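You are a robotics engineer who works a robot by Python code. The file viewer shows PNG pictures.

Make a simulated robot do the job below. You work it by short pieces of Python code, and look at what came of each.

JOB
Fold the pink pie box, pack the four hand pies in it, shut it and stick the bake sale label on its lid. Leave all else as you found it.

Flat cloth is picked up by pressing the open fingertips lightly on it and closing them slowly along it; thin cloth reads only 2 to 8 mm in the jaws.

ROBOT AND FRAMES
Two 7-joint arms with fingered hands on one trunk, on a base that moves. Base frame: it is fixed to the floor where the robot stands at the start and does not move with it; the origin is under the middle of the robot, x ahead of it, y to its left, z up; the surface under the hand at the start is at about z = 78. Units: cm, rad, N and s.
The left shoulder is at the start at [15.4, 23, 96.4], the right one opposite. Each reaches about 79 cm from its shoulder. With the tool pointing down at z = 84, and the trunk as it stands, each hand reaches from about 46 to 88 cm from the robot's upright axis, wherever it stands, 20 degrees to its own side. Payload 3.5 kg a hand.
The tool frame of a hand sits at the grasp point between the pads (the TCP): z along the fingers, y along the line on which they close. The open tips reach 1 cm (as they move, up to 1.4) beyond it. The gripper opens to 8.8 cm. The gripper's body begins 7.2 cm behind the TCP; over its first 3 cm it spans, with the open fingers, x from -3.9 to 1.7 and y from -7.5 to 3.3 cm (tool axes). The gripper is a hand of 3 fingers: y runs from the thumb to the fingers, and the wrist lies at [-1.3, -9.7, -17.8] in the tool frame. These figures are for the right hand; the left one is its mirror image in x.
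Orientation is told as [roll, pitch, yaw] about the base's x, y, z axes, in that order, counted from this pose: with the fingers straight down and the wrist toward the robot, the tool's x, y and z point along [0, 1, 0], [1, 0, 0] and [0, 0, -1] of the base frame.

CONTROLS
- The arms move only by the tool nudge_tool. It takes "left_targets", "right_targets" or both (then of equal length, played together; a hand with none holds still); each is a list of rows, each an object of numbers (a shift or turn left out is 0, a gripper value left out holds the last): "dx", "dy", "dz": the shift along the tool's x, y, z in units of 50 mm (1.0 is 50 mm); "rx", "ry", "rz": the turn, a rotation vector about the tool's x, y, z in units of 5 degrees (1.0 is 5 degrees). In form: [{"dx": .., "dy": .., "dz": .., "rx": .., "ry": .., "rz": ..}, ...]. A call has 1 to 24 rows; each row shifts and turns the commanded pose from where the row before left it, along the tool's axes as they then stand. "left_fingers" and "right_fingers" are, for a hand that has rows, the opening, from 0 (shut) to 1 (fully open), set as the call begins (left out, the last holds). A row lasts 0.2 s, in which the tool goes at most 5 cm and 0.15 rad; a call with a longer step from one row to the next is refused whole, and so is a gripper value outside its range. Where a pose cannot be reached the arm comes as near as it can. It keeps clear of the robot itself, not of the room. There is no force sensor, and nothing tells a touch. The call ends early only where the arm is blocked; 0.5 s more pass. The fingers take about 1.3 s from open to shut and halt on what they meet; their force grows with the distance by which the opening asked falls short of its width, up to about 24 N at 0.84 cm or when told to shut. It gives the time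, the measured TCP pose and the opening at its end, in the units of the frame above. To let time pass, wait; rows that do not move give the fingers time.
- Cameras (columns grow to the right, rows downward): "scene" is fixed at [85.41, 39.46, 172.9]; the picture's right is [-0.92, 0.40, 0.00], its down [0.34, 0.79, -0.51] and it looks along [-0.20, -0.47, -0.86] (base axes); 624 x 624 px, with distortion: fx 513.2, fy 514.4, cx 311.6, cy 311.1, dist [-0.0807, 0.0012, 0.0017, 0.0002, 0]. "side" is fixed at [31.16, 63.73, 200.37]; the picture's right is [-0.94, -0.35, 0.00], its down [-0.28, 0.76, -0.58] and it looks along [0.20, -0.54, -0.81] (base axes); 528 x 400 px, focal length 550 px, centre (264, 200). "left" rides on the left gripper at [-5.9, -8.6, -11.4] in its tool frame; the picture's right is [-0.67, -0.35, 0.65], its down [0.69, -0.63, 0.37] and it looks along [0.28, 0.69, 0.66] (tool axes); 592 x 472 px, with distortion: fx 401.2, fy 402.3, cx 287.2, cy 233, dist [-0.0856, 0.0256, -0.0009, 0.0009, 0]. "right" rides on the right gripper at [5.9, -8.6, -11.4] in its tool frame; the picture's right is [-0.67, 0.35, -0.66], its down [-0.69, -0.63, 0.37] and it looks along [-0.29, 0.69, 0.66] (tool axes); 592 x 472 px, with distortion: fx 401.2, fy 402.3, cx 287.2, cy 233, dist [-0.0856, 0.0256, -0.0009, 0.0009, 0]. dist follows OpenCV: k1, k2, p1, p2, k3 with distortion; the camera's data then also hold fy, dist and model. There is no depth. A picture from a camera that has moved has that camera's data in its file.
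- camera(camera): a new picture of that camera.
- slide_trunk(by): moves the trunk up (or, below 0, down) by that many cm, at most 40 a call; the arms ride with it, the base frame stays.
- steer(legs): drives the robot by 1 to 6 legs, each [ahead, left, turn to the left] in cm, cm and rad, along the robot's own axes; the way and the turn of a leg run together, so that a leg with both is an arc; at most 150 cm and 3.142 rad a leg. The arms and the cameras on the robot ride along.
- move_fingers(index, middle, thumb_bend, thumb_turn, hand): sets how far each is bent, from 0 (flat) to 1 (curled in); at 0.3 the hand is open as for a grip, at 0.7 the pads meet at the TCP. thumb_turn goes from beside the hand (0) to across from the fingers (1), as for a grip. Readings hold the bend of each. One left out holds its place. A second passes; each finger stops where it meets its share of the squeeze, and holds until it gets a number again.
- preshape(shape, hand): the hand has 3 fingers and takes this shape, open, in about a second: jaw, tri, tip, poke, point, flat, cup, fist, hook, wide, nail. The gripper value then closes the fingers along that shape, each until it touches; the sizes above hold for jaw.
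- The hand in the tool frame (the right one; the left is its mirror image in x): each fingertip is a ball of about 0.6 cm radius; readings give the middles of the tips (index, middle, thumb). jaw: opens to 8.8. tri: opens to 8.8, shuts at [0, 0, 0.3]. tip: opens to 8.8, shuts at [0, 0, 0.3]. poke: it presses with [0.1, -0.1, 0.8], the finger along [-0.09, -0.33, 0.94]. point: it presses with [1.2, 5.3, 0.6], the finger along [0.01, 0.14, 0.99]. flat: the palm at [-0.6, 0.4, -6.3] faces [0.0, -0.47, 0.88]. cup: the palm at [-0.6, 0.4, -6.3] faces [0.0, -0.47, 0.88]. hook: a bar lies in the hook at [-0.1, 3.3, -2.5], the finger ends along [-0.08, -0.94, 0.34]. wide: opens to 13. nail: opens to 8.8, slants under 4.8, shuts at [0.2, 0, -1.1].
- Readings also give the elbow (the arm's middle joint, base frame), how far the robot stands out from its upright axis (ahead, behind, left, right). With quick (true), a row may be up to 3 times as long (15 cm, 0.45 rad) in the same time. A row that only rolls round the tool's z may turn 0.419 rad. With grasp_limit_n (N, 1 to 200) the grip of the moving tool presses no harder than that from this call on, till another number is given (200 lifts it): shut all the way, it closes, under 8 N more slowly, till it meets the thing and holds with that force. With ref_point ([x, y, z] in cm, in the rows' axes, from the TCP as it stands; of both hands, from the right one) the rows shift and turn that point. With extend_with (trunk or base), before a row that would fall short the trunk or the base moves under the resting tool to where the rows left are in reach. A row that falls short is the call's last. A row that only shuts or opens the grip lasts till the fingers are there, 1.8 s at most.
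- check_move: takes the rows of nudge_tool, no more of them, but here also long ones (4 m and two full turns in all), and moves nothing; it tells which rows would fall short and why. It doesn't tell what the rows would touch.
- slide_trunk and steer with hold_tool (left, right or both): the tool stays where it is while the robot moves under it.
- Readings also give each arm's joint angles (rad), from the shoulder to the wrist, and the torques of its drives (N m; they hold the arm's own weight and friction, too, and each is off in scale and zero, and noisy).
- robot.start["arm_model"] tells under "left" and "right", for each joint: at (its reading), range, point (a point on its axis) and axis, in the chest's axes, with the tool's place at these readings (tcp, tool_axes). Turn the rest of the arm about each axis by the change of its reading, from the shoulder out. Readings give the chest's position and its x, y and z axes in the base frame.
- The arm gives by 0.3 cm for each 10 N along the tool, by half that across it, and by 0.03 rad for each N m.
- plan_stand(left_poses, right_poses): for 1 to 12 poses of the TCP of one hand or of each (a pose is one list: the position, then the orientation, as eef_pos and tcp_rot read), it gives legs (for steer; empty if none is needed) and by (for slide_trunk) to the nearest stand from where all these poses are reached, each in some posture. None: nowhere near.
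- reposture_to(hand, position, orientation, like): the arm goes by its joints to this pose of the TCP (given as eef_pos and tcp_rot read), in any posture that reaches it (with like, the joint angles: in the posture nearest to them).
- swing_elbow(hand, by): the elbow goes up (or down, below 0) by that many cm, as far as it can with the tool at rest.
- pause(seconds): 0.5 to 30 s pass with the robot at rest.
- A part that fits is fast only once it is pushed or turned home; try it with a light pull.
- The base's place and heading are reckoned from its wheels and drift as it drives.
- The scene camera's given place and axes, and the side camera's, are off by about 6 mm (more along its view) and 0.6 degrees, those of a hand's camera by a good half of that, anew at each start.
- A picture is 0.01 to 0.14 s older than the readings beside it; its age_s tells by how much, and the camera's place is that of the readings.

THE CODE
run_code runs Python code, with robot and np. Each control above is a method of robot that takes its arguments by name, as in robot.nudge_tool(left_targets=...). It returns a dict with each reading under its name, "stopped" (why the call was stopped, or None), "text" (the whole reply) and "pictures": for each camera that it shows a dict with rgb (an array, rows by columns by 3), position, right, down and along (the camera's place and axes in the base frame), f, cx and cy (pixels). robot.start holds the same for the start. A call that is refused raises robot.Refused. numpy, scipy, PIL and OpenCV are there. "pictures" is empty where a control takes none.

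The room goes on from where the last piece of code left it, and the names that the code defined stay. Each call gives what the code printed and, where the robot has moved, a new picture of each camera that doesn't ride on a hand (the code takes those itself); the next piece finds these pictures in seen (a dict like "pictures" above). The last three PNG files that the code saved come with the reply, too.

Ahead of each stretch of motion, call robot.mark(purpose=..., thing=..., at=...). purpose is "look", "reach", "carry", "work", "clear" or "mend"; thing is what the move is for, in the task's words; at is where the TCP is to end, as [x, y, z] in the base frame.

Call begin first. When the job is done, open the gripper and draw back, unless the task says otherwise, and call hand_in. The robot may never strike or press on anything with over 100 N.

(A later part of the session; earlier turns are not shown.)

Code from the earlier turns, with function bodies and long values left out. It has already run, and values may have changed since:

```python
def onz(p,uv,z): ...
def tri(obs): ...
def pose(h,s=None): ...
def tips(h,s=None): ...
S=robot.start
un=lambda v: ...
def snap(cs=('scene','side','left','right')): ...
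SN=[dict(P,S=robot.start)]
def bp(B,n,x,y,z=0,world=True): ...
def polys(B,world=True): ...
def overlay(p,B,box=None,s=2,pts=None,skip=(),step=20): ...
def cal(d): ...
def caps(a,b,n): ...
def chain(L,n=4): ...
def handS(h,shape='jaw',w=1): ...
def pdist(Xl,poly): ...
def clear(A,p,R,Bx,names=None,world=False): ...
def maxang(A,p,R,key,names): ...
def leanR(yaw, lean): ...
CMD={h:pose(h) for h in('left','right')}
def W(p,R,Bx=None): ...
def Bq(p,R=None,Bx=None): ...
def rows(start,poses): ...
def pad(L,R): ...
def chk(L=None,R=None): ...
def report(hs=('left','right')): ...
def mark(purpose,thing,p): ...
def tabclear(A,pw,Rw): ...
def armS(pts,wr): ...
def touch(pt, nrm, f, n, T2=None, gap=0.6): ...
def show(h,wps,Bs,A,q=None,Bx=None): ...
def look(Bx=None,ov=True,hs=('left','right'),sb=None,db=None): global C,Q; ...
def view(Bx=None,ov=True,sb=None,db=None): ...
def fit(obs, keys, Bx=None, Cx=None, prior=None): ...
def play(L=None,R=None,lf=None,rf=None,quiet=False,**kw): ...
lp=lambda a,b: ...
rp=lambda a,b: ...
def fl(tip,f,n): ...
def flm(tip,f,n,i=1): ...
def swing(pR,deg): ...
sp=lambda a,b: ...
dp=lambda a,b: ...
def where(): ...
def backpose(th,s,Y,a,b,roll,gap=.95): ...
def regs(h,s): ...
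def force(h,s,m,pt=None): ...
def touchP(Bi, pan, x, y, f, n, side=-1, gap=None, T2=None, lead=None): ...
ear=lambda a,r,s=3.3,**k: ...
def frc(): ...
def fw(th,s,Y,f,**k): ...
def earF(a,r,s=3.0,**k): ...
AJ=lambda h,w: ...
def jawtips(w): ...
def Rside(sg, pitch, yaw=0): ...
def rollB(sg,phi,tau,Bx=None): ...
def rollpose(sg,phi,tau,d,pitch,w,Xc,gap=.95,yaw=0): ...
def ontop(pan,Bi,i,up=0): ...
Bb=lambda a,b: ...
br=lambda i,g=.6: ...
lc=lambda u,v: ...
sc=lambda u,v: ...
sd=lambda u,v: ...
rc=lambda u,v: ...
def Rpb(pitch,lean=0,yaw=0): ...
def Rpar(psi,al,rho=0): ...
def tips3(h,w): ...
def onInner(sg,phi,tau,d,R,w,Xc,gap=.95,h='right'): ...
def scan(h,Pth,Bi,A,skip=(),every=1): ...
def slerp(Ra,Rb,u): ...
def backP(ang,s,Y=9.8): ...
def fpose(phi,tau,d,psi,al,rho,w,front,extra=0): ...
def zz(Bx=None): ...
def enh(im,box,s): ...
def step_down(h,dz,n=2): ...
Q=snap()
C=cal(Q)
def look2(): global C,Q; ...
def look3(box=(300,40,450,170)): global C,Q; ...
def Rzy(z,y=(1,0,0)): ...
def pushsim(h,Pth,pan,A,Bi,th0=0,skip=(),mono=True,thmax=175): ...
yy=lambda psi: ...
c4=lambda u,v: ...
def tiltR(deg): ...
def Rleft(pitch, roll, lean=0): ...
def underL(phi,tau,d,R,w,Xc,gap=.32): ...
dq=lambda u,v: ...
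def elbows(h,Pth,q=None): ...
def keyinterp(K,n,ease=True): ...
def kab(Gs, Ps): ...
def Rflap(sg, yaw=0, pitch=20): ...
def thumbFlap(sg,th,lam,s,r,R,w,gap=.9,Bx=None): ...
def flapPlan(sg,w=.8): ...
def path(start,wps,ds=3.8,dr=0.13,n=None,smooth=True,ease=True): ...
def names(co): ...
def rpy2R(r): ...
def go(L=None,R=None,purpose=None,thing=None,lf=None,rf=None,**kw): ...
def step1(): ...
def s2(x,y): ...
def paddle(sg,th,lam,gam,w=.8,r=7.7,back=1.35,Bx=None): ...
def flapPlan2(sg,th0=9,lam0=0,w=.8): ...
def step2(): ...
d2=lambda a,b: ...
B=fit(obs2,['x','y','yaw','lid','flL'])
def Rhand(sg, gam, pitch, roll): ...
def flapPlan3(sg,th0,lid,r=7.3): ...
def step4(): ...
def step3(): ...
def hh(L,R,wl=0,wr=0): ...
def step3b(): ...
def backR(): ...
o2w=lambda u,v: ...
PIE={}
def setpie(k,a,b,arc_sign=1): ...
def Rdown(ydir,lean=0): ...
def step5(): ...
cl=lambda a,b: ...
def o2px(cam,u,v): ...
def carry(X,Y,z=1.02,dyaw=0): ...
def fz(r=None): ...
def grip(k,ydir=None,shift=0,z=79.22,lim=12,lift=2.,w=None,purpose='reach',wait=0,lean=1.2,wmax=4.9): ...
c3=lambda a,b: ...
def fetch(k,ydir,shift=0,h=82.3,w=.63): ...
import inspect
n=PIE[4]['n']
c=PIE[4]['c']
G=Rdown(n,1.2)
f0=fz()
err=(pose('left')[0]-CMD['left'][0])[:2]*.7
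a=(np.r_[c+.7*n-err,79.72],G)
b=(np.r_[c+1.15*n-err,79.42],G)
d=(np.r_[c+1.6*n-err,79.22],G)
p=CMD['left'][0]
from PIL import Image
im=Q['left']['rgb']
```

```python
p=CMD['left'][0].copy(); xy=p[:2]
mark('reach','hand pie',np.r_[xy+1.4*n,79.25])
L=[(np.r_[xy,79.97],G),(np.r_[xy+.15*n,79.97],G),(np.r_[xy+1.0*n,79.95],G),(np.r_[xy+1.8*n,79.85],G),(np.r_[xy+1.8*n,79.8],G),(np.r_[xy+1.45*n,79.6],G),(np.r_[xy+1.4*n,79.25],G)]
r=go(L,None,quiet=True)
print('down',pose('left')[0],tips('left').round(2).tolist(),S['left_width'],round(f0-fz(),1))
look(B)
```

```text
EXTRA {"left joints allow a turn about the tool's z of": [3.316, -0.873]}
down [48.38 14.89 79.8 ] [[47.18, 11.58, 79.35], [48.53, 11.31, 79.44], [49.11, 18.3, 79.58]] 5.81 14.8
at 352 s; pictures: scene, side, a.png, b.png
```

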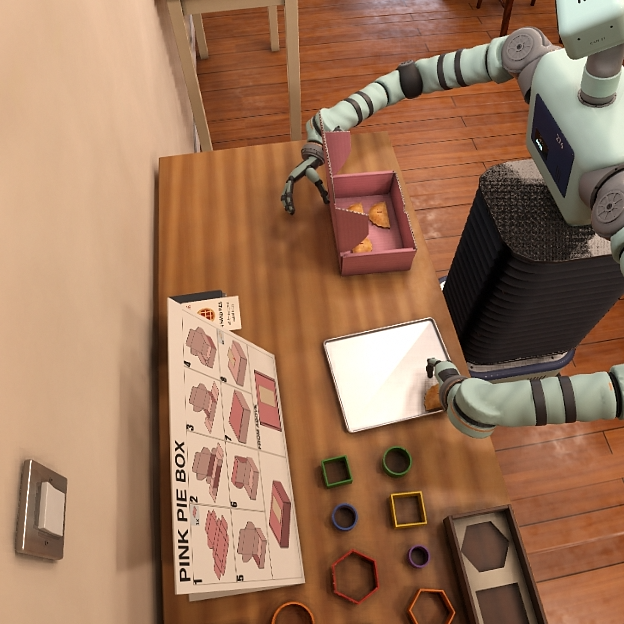

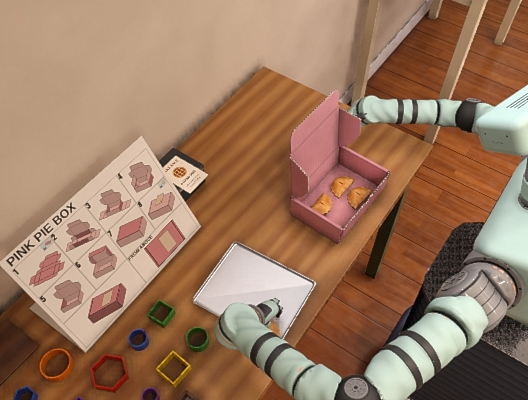

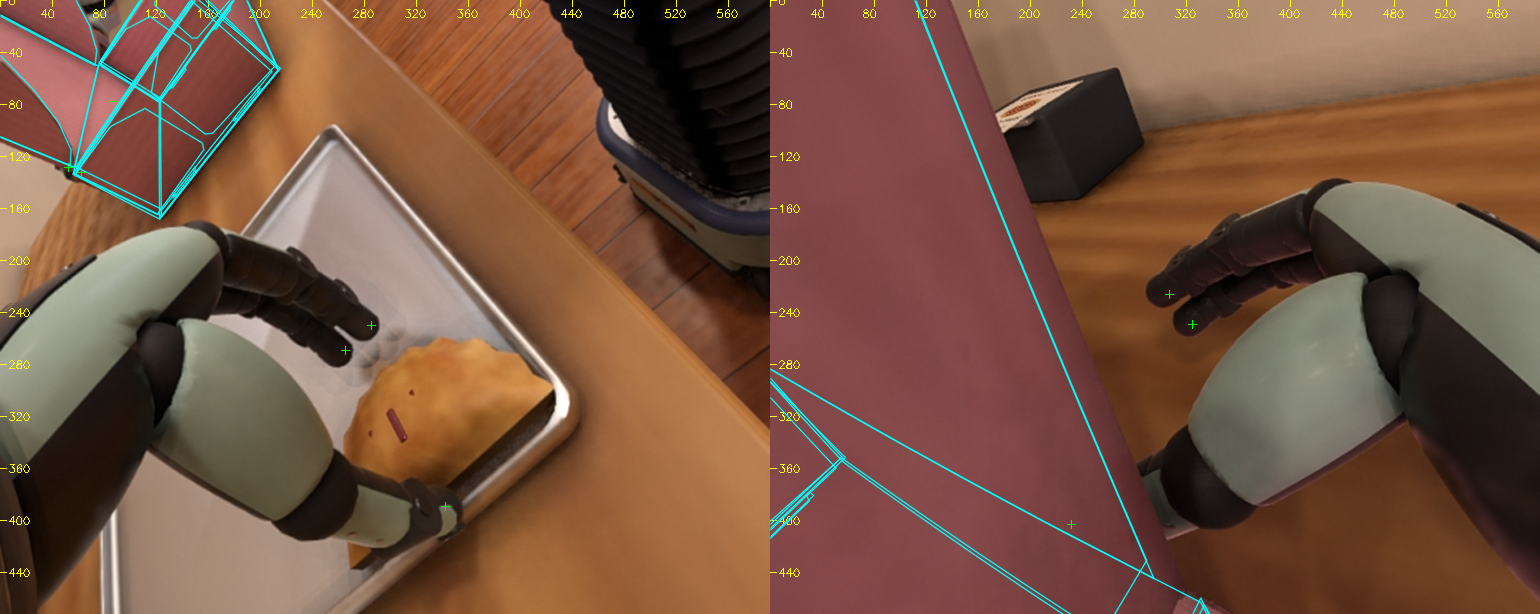

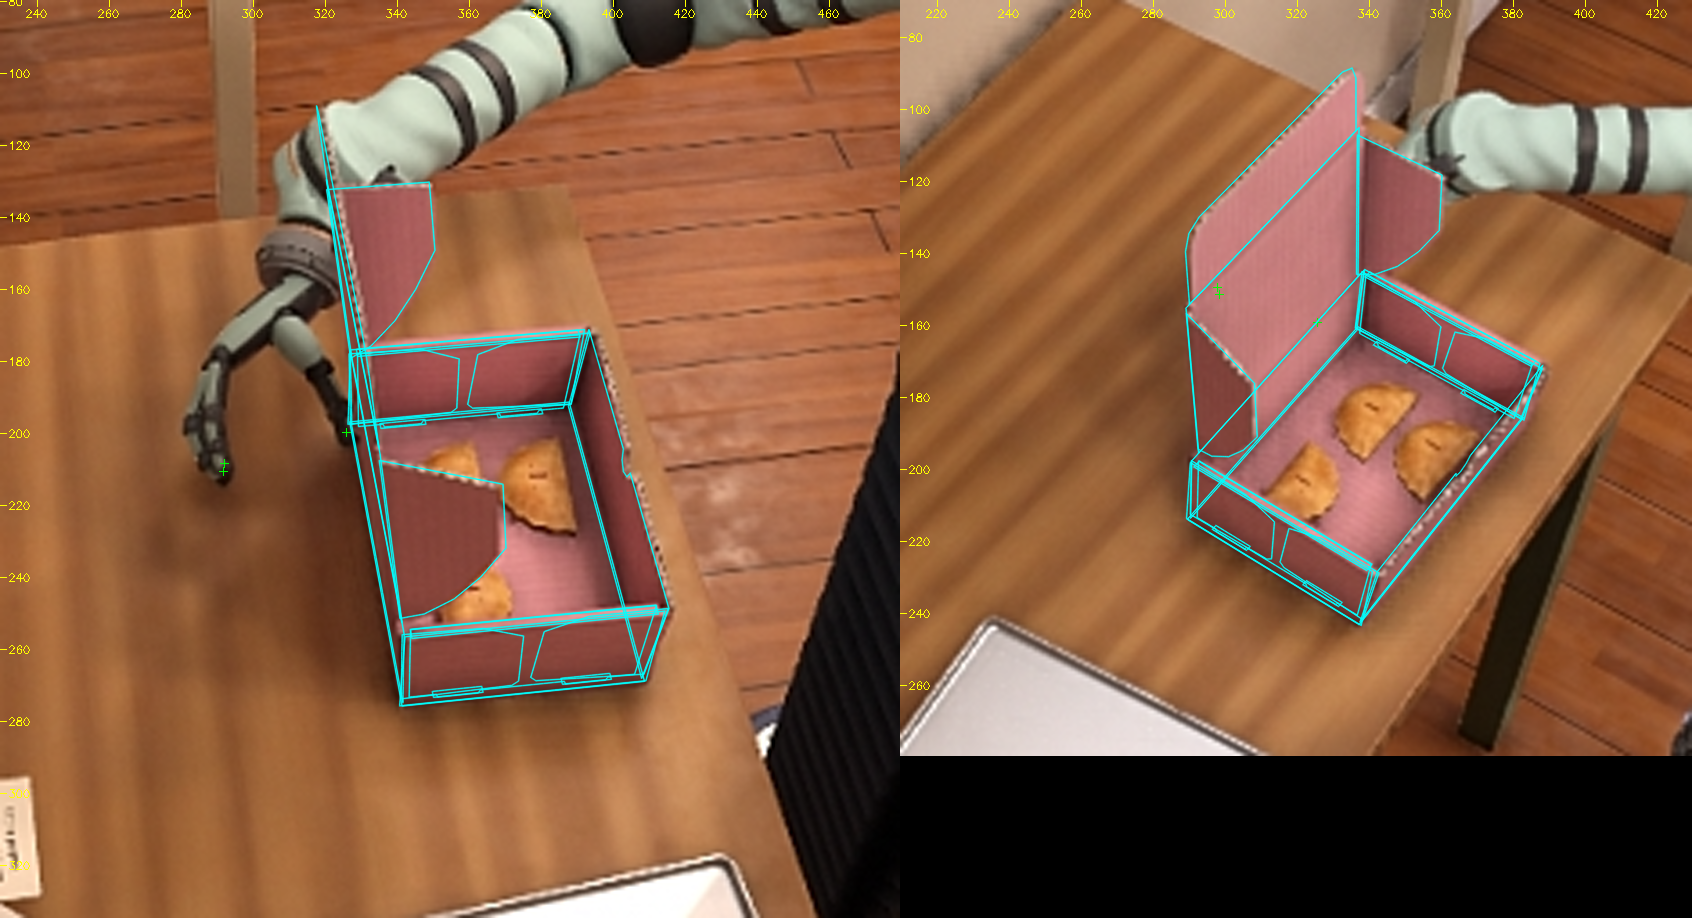

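```python
p=CMD['left'][0].copy(); xy=p[:2]; print(S['left_bend'])
G2=Rdown(n,-4.3); e=np.r_[xy-2.3*n,79.45]
mark('mend','tray',e)
L=[(np.r_[xy-.3*n,79.5],G),(np.r_[xy-1.1*n,79.5],G),(np.r_[xy-1.9*n,79.45],slerp(G,G2,.35)),(np.r_[xy-2.3*n,79.42],slerp(G,G2,.7)),(e,G2)]
r=go(L,None,quiet=True)
print('down',pose('left')[0],tips('left').round(2).tolist(),S['left_width'],round(f0-fz(),1),S['left_bend'])
look(B)
```

```text
[0.43, 0.43, 0.44, 0.99]
EXTRA {"left joints allow a turn about the tool's z of": [3.316, -0.873]}
down [48.75 17.04 79.67] [[47.55, 13.63, 79.13], [48.86, 13.4, 79.11], [49.6, 20.5, 79.65]] 5.93 4.0 [0.42, 0.43, 0.44, 0.99]
at 354 s; pictures: scene, side, a.png, b.png
```

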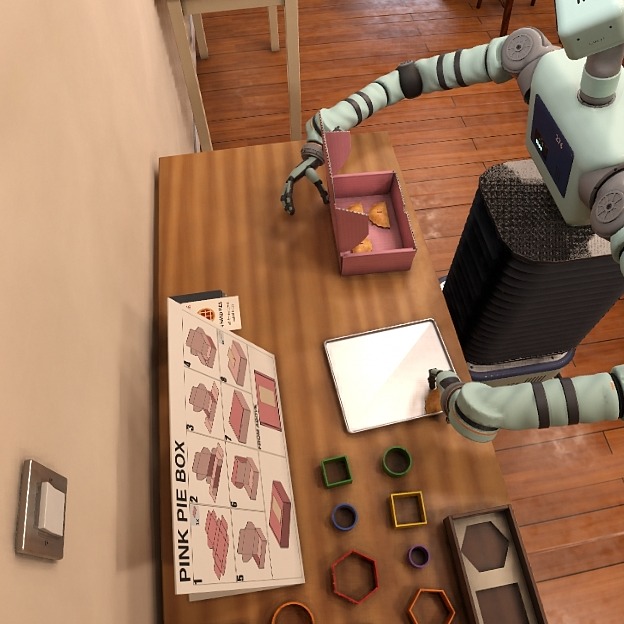

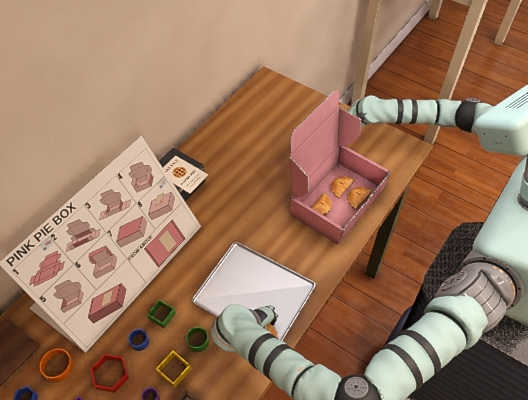

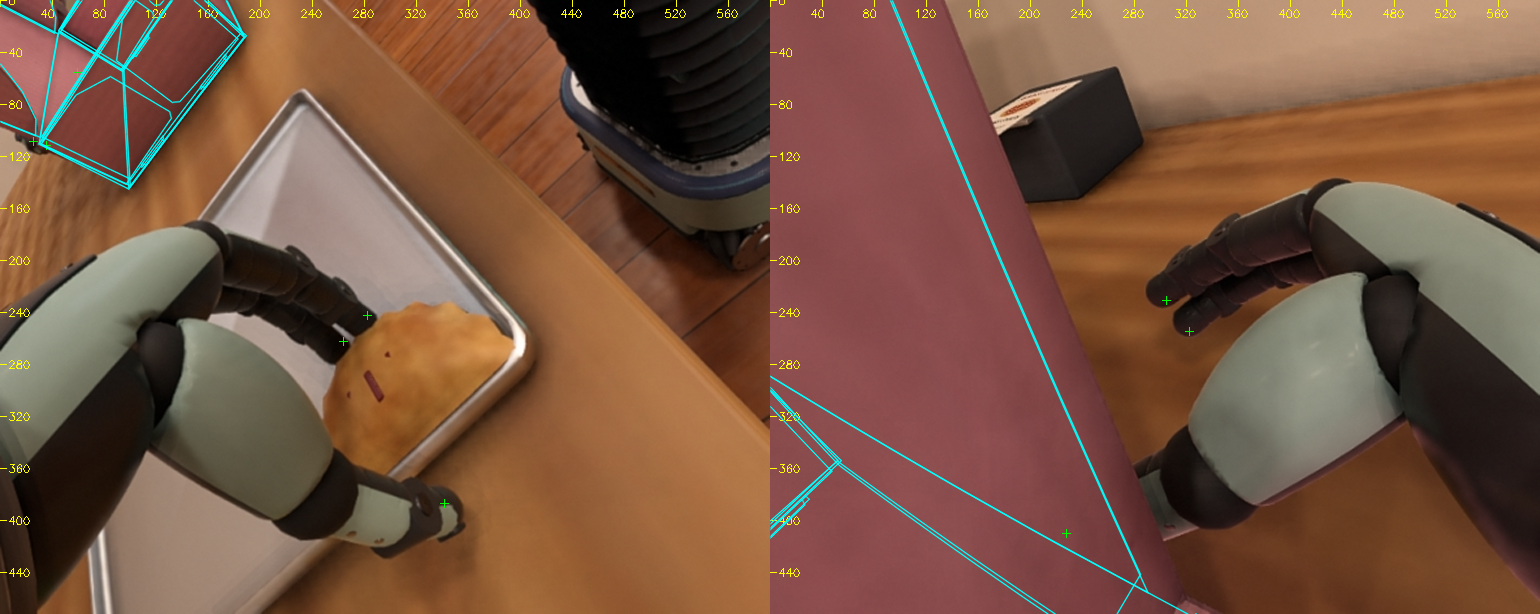

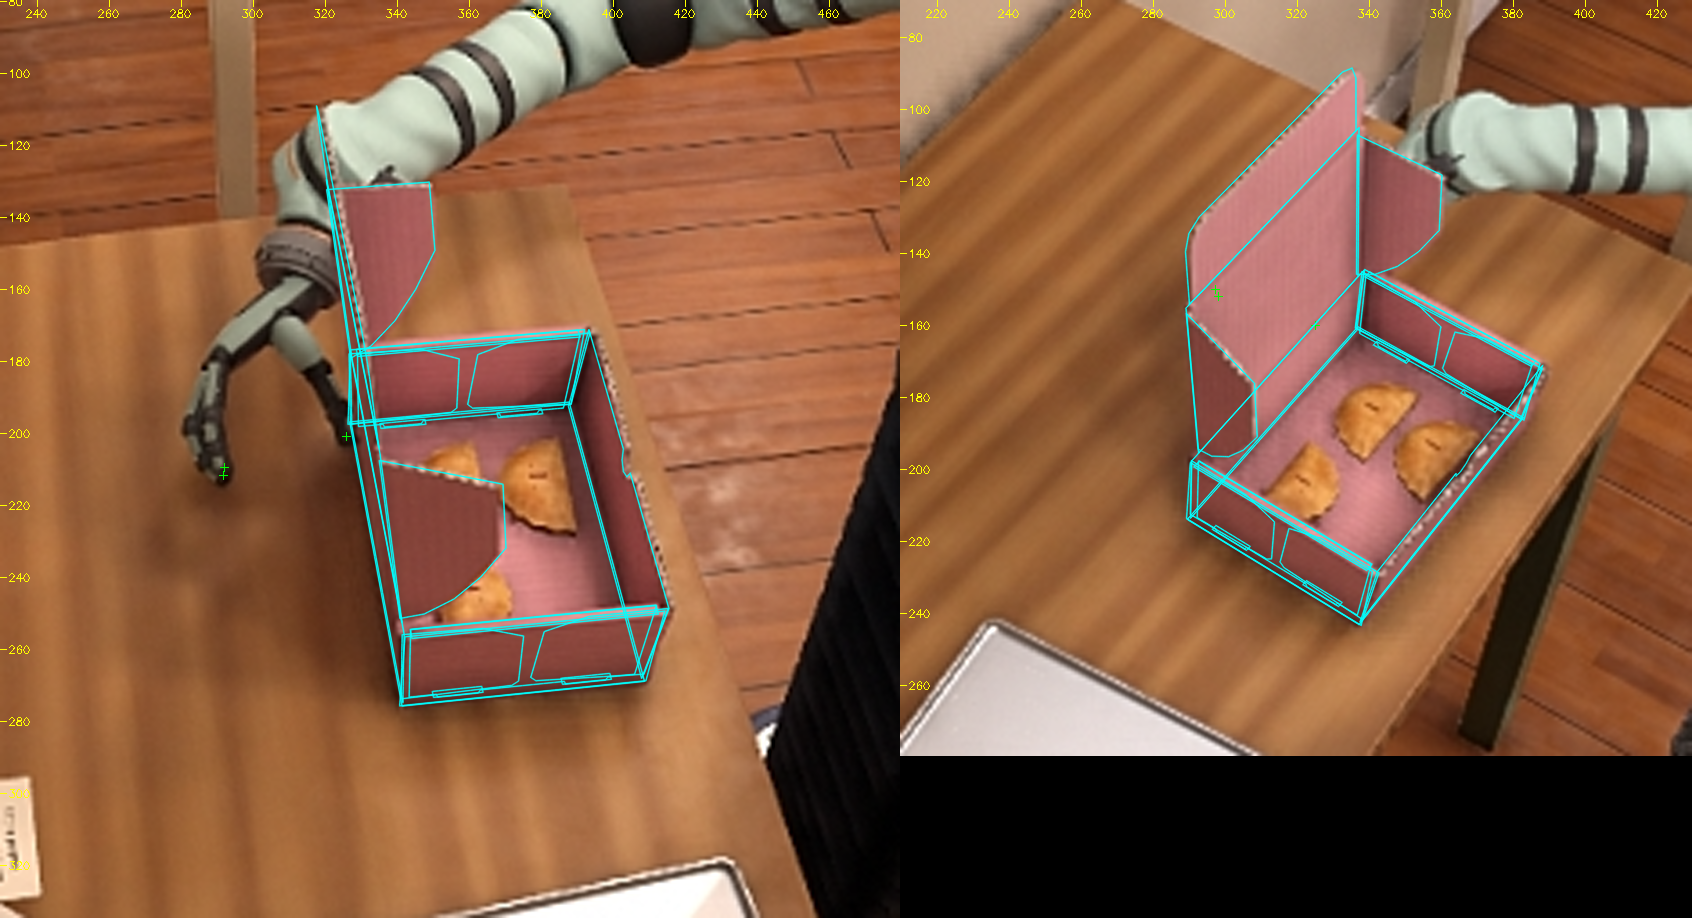

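```python
im=Q['left']['rgb']; Image.fromarray(im[200:440,200:440]).resize((1440,1440),Image.BICUBIC).save('a.png')
print(type(SN),len(SN))
try:
    for s in SN[-6:]: print(type(s), list(s.keys()) if isinstance(s,dict) else len(s), s['left']['position'])
except Exception as e: print(e)
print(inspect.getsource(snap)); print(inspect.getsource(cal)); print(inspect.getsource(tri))
```

```text
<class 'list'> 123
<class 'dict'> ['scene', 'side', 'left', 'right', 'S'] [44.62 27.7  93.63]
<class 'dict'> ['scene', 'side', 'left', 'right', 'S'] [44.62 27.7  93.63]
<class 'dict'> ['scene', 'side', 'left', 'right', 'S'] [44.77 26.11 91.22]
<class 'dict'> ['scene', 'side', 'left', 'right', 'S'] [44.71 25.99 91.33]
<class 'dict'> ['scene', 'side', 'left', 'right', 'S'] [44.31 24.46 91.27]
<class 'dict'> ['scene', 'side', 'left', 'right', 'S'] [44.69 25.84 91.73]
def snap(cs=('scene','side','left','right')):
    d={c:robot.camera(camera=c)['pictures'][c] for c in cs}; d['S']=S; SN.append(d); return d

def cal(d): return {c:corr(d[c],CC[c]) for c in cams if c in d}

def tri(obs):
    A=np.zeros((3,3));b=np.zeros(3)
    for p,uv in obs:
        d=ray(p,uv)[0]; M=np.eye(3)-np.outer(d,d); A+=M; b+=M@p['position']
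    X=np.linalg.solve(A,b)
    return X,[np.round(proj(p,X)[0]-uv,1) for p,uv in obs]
at 354 s; pictures: a.png
```

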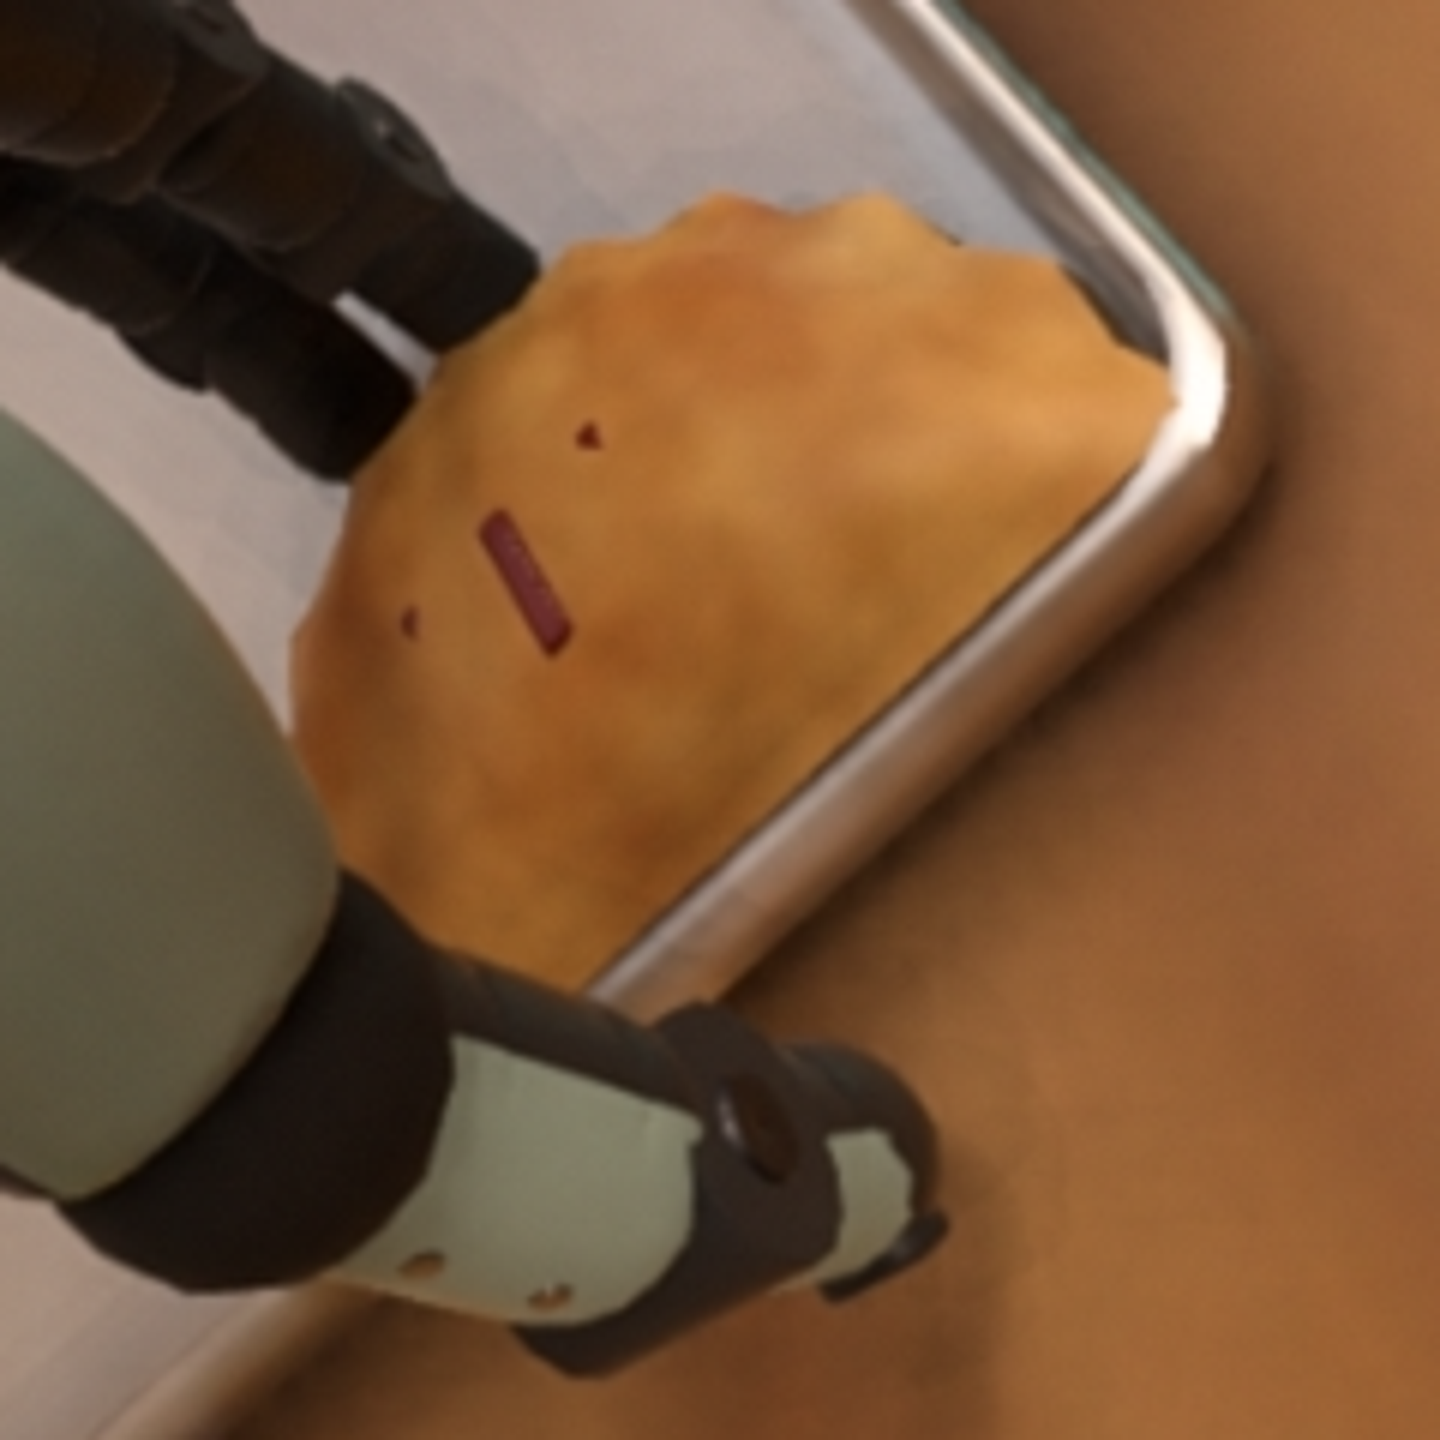

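```python
z6=lambda a,b:(200+(a+.5)/6-.5,200+(b+.5)/6-.5)
E=onz(C['left'],[z6(1100,500),z6(600,975)],79.15); th=tips('left')[2]; print(E, (E[:,:2]-th[:2])@n, un(E[1]-E[0]))
dd=float(np.mean((E[:,:2]-th[:2])@n))
xy=CMD['left'][0][:2].copy(); x1=xy-2.0*n
mark('mend','tray',np.r_[x1,79.55])
r=go([(np.r_[xy-.8*n,79.55],G2),(np.r_[x1,79.55],G2),(np.r_[x1,79.55],G2)],None,quiet=True)
print('tray',pose('left')[0],tips('left').round(2).tolist(),S['left_width'],round(f0-fz(),1))
x2=x1+(dd-.2+2.1)*n
mark('reach','hand pie',np.r_[x2-.65*n,80.1])
L=[(np.r_[x1+.4*n,79.85],slerp(G2,G,.5)),(np.r_[x1+1.2*n,80.04],G)]+[(np.r_[x1+(1.2+(dd+.7)*u)*n,80.04+.14*u],G) for u in (.2,.4,.6,.8,1)]+[(np.r_[x2,80.18],G),(np.r_[x2-.65*n,80.15],G)]
r=go(L,None,quiet=True)
print('swept',pose('left')[0],tips('left').round(2).tolist(),S['left_width'],round(f0-fz(),1))
look(B)
```

```text
[[45.98299432 19.02884645 79.15      ]
 [50.51078291 18.24468749 79.15      ]] [2.20065373 2.01210356] [ 0.9853321  -0.17064776  0.        ]
EXTRA {"left joints allow a turn about the tool's z of": [3.142, -1.047]}
tray [49.35 19.23 79.65] [[48.17, 16.09, 79.14], [49.59, 15.79, 79.03], [50.2, 22.69, 79.63]] 5.69 2.3
EXTRA {"left joints allow a turn about the tool's z of": [0.698, -1.047]}
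swept [48.67 15.9  80.19] [[47.46, 12.54, 79.96], [48.87, 12.22, 79.86], [49.52, 19.34, 79.84]] 5.74 -0.1
at 357 s; pictures: scene, side, a.png, b.png
```

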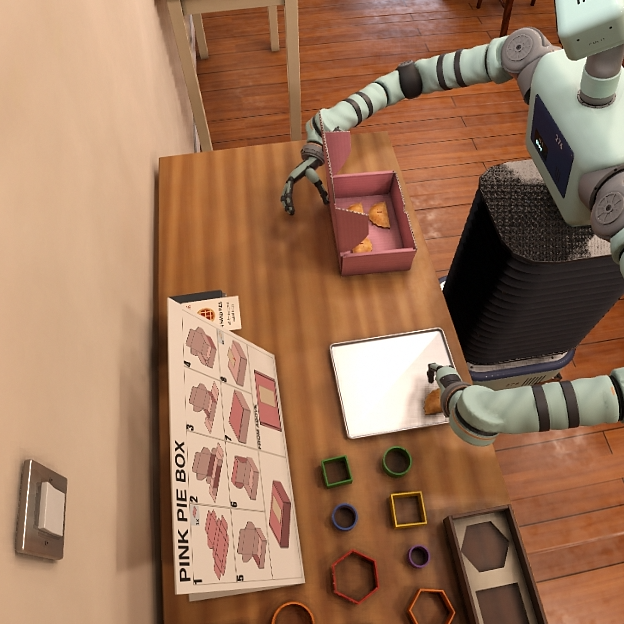

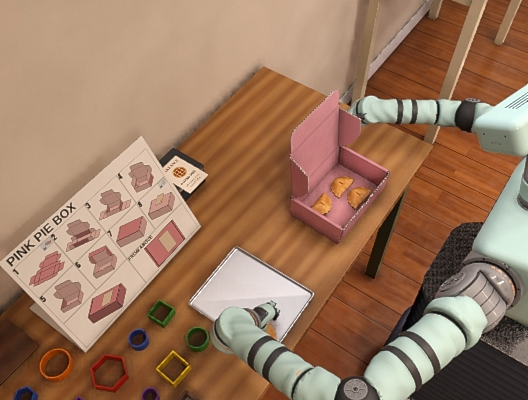

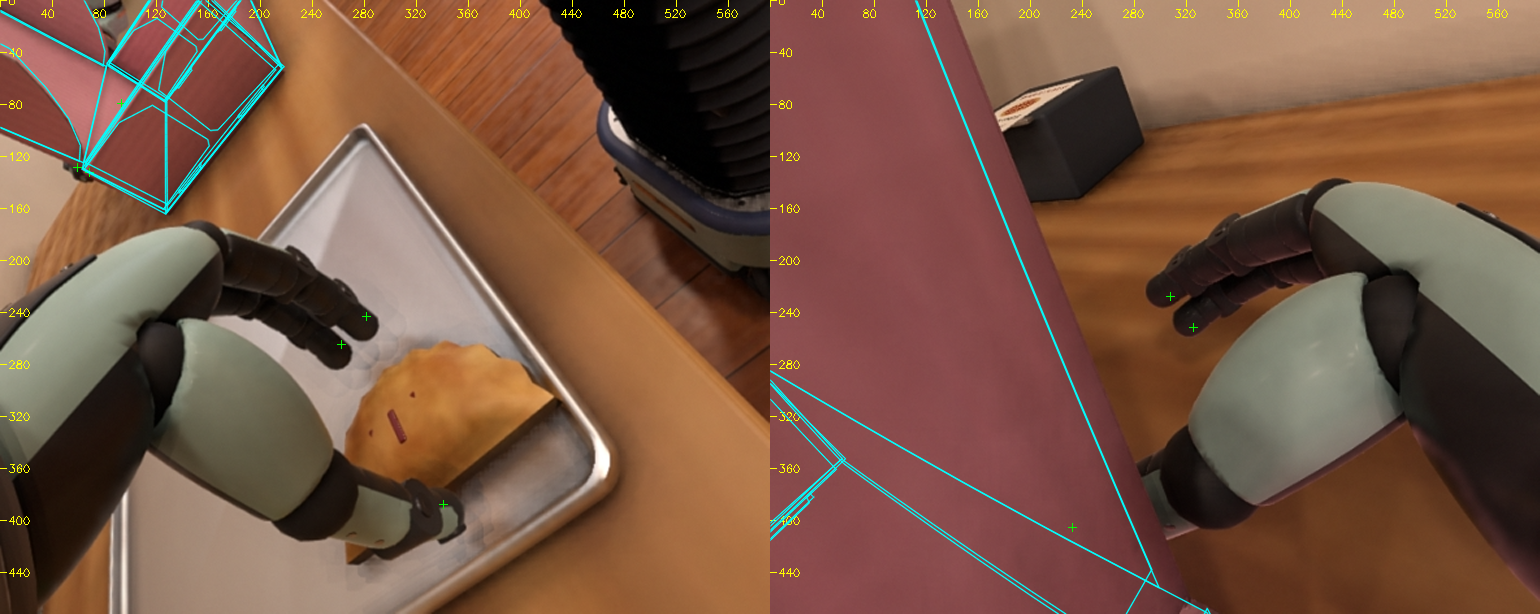

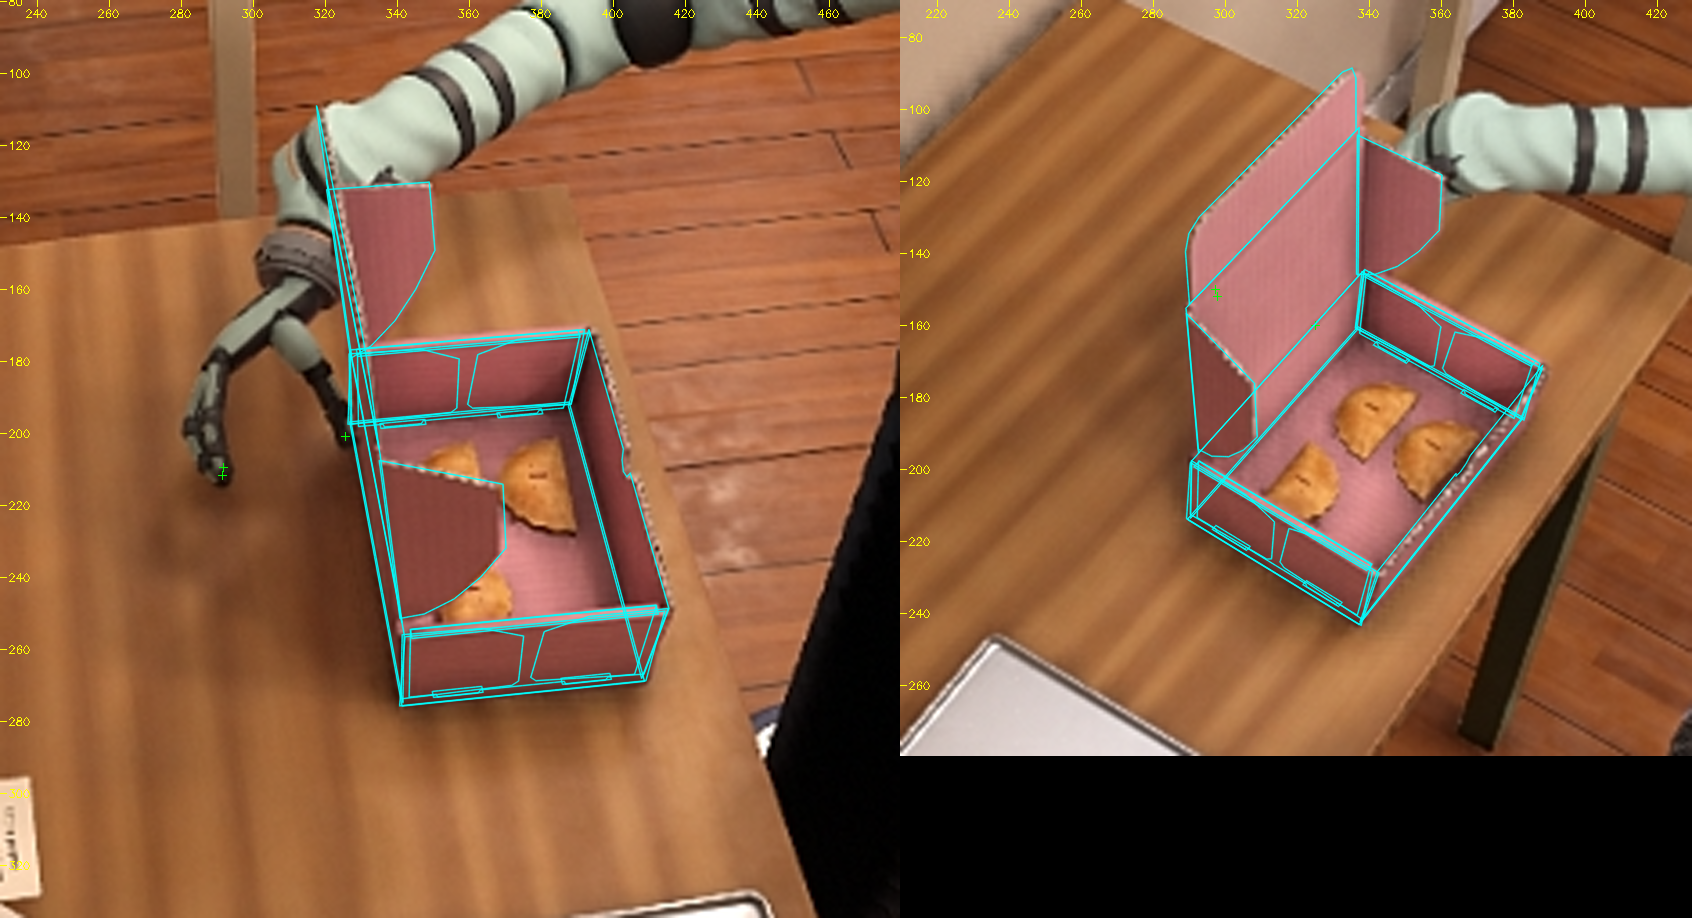

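```python
E=onz(C['left'],[lp(556,398),lp(347,559)],79.15); print(E,np.linalg.norm(E[0]-E[1]))
setpie(4,E[1,:2],E[0,:2]); print((PIE[4]['c']-pose('left')[0][:2]).round(2), (PIE[4]['c']-pose('left')[0][:2])@n)
cc=PIE[4]['c'].copy(); PIE[4]['n']=n
ok=grip(4,shift=-.15,lift=2.)
print(ok); look(B)
```

```text
[[45.5415913  19.5823086  79.15      ]
 [53.44964046 17.60907624 79.15      ]] 8.150514552323134
4 [48.96 16.46] [-0.24 -0.97] 8.15
[0.29 0.56] -0.6103168609222709
EXTRA {"left joints allow a turn about the tool's z of": [0.873, -1.047]}
down [48.93 16.61 79.4 ] [79.17 79.06 79.07] 5.69 4.9
EXTRA {"left joints allow a turn about the tool's z of": [0.873, -1.047]}
shut [49.01 16.72 79.45] [[47.91, 14.25, 79.19], [49.38, 13.74, 79.07], [49.63, 19.85, 79.23]] 4.67 5.9
EXTRA {"left joints allow a turn about the tool's z of": [0.524, -1.047]}
up [49.01 16.74 81.3 ] 2.5
False
at 360 s; pictures: scene, side, a.png, b.png
```

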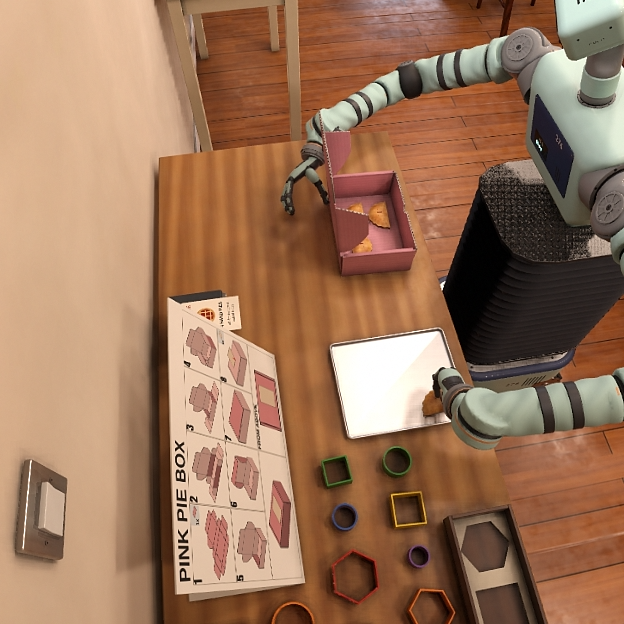

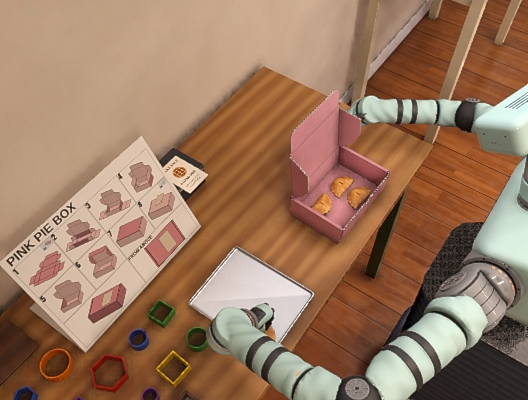

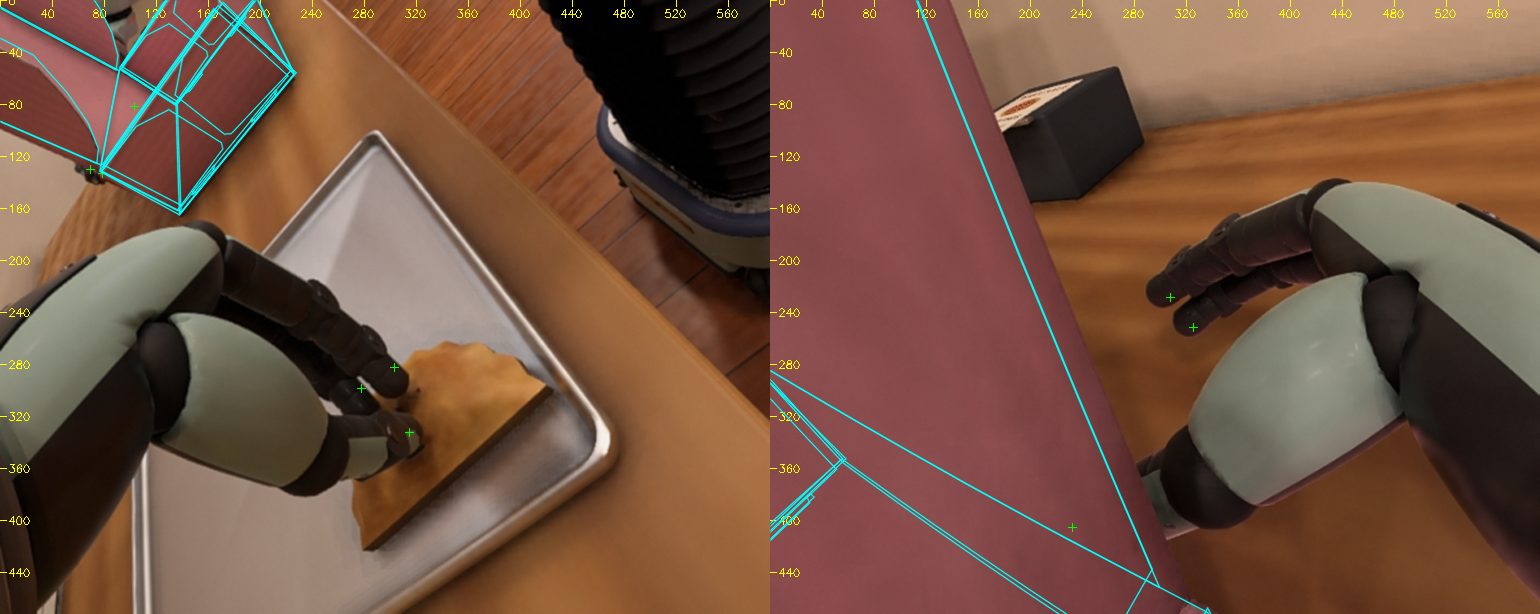

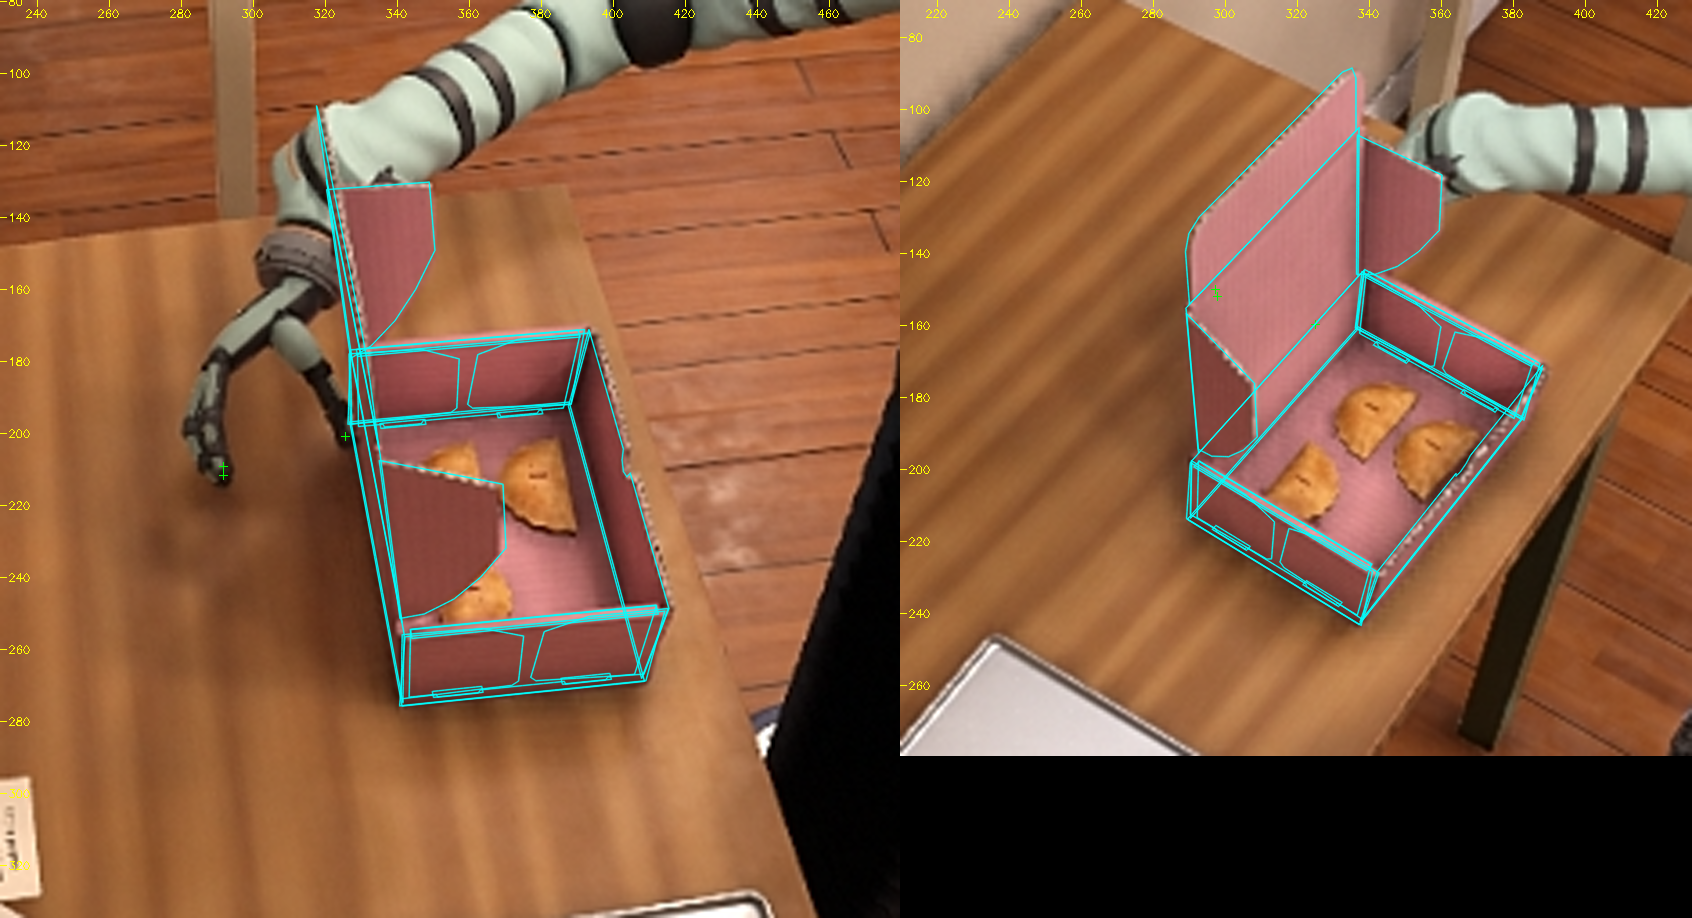

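```python
E=onz(C['left'],[lp(551,386),lp(364,546)],79.15); print(E,np.linalg.norm(E[0]-E[1]))
setpie(4,E[1,:2],E[0,:2]); print(tips('left').round(2))
n2=PIE[4]['n']; G=Rdown(n2,1.2); c=PIE[4]['c']+.1*n2; f0=fz(); err=(pose('left')[0]-CMD['left'][0])[:2]*.7
tg=(np.r_[c-err,79.3],G); mark('mend','hand pie',tg[0])
h0=(np.r_[(CMD['left'][0][:2]+tg[0][:2])/2,81.3],slerp(CMD['left'][1],G,.5))
r=go([h0,(np.r_[tg[0][:2],81.2],G),(np.r_[tg[0][:2],81.1],G),(np.r_[tg[0][:2],80.6],G),(np.r_[tg[0][:2],79.8],G),tg,tg],None,quiet=True,lf=.62)
print('down',pose('left')[0],tips('left').round(2).tolist(),S['left_width'],round(f0-fz(),1))
look(B)
```

```text
[[45.78807095 19.34329278 79.15      ]
 [53.76076912 17.75025775 79.15      ]] 8.130293767169867
4 [49.34 16.39] [-0.2  -0.98] 8.13
[[48.26 15.92 81.25]
 [49.62 15.18 81.09]
 [49.22 17.95 81.27]]
EXTRA {"left joints allow a turn about the tool's z of": [0.873, -1.047]}
down [49.18 16.45 79.41] [[48.07, 13.3, 79.16], [49.44, 13.07, 79.14], [49.82, 19.74, 79.04]] 5.42 2.0
at 362 s; pictures: scene, side, a.png, b.png
```

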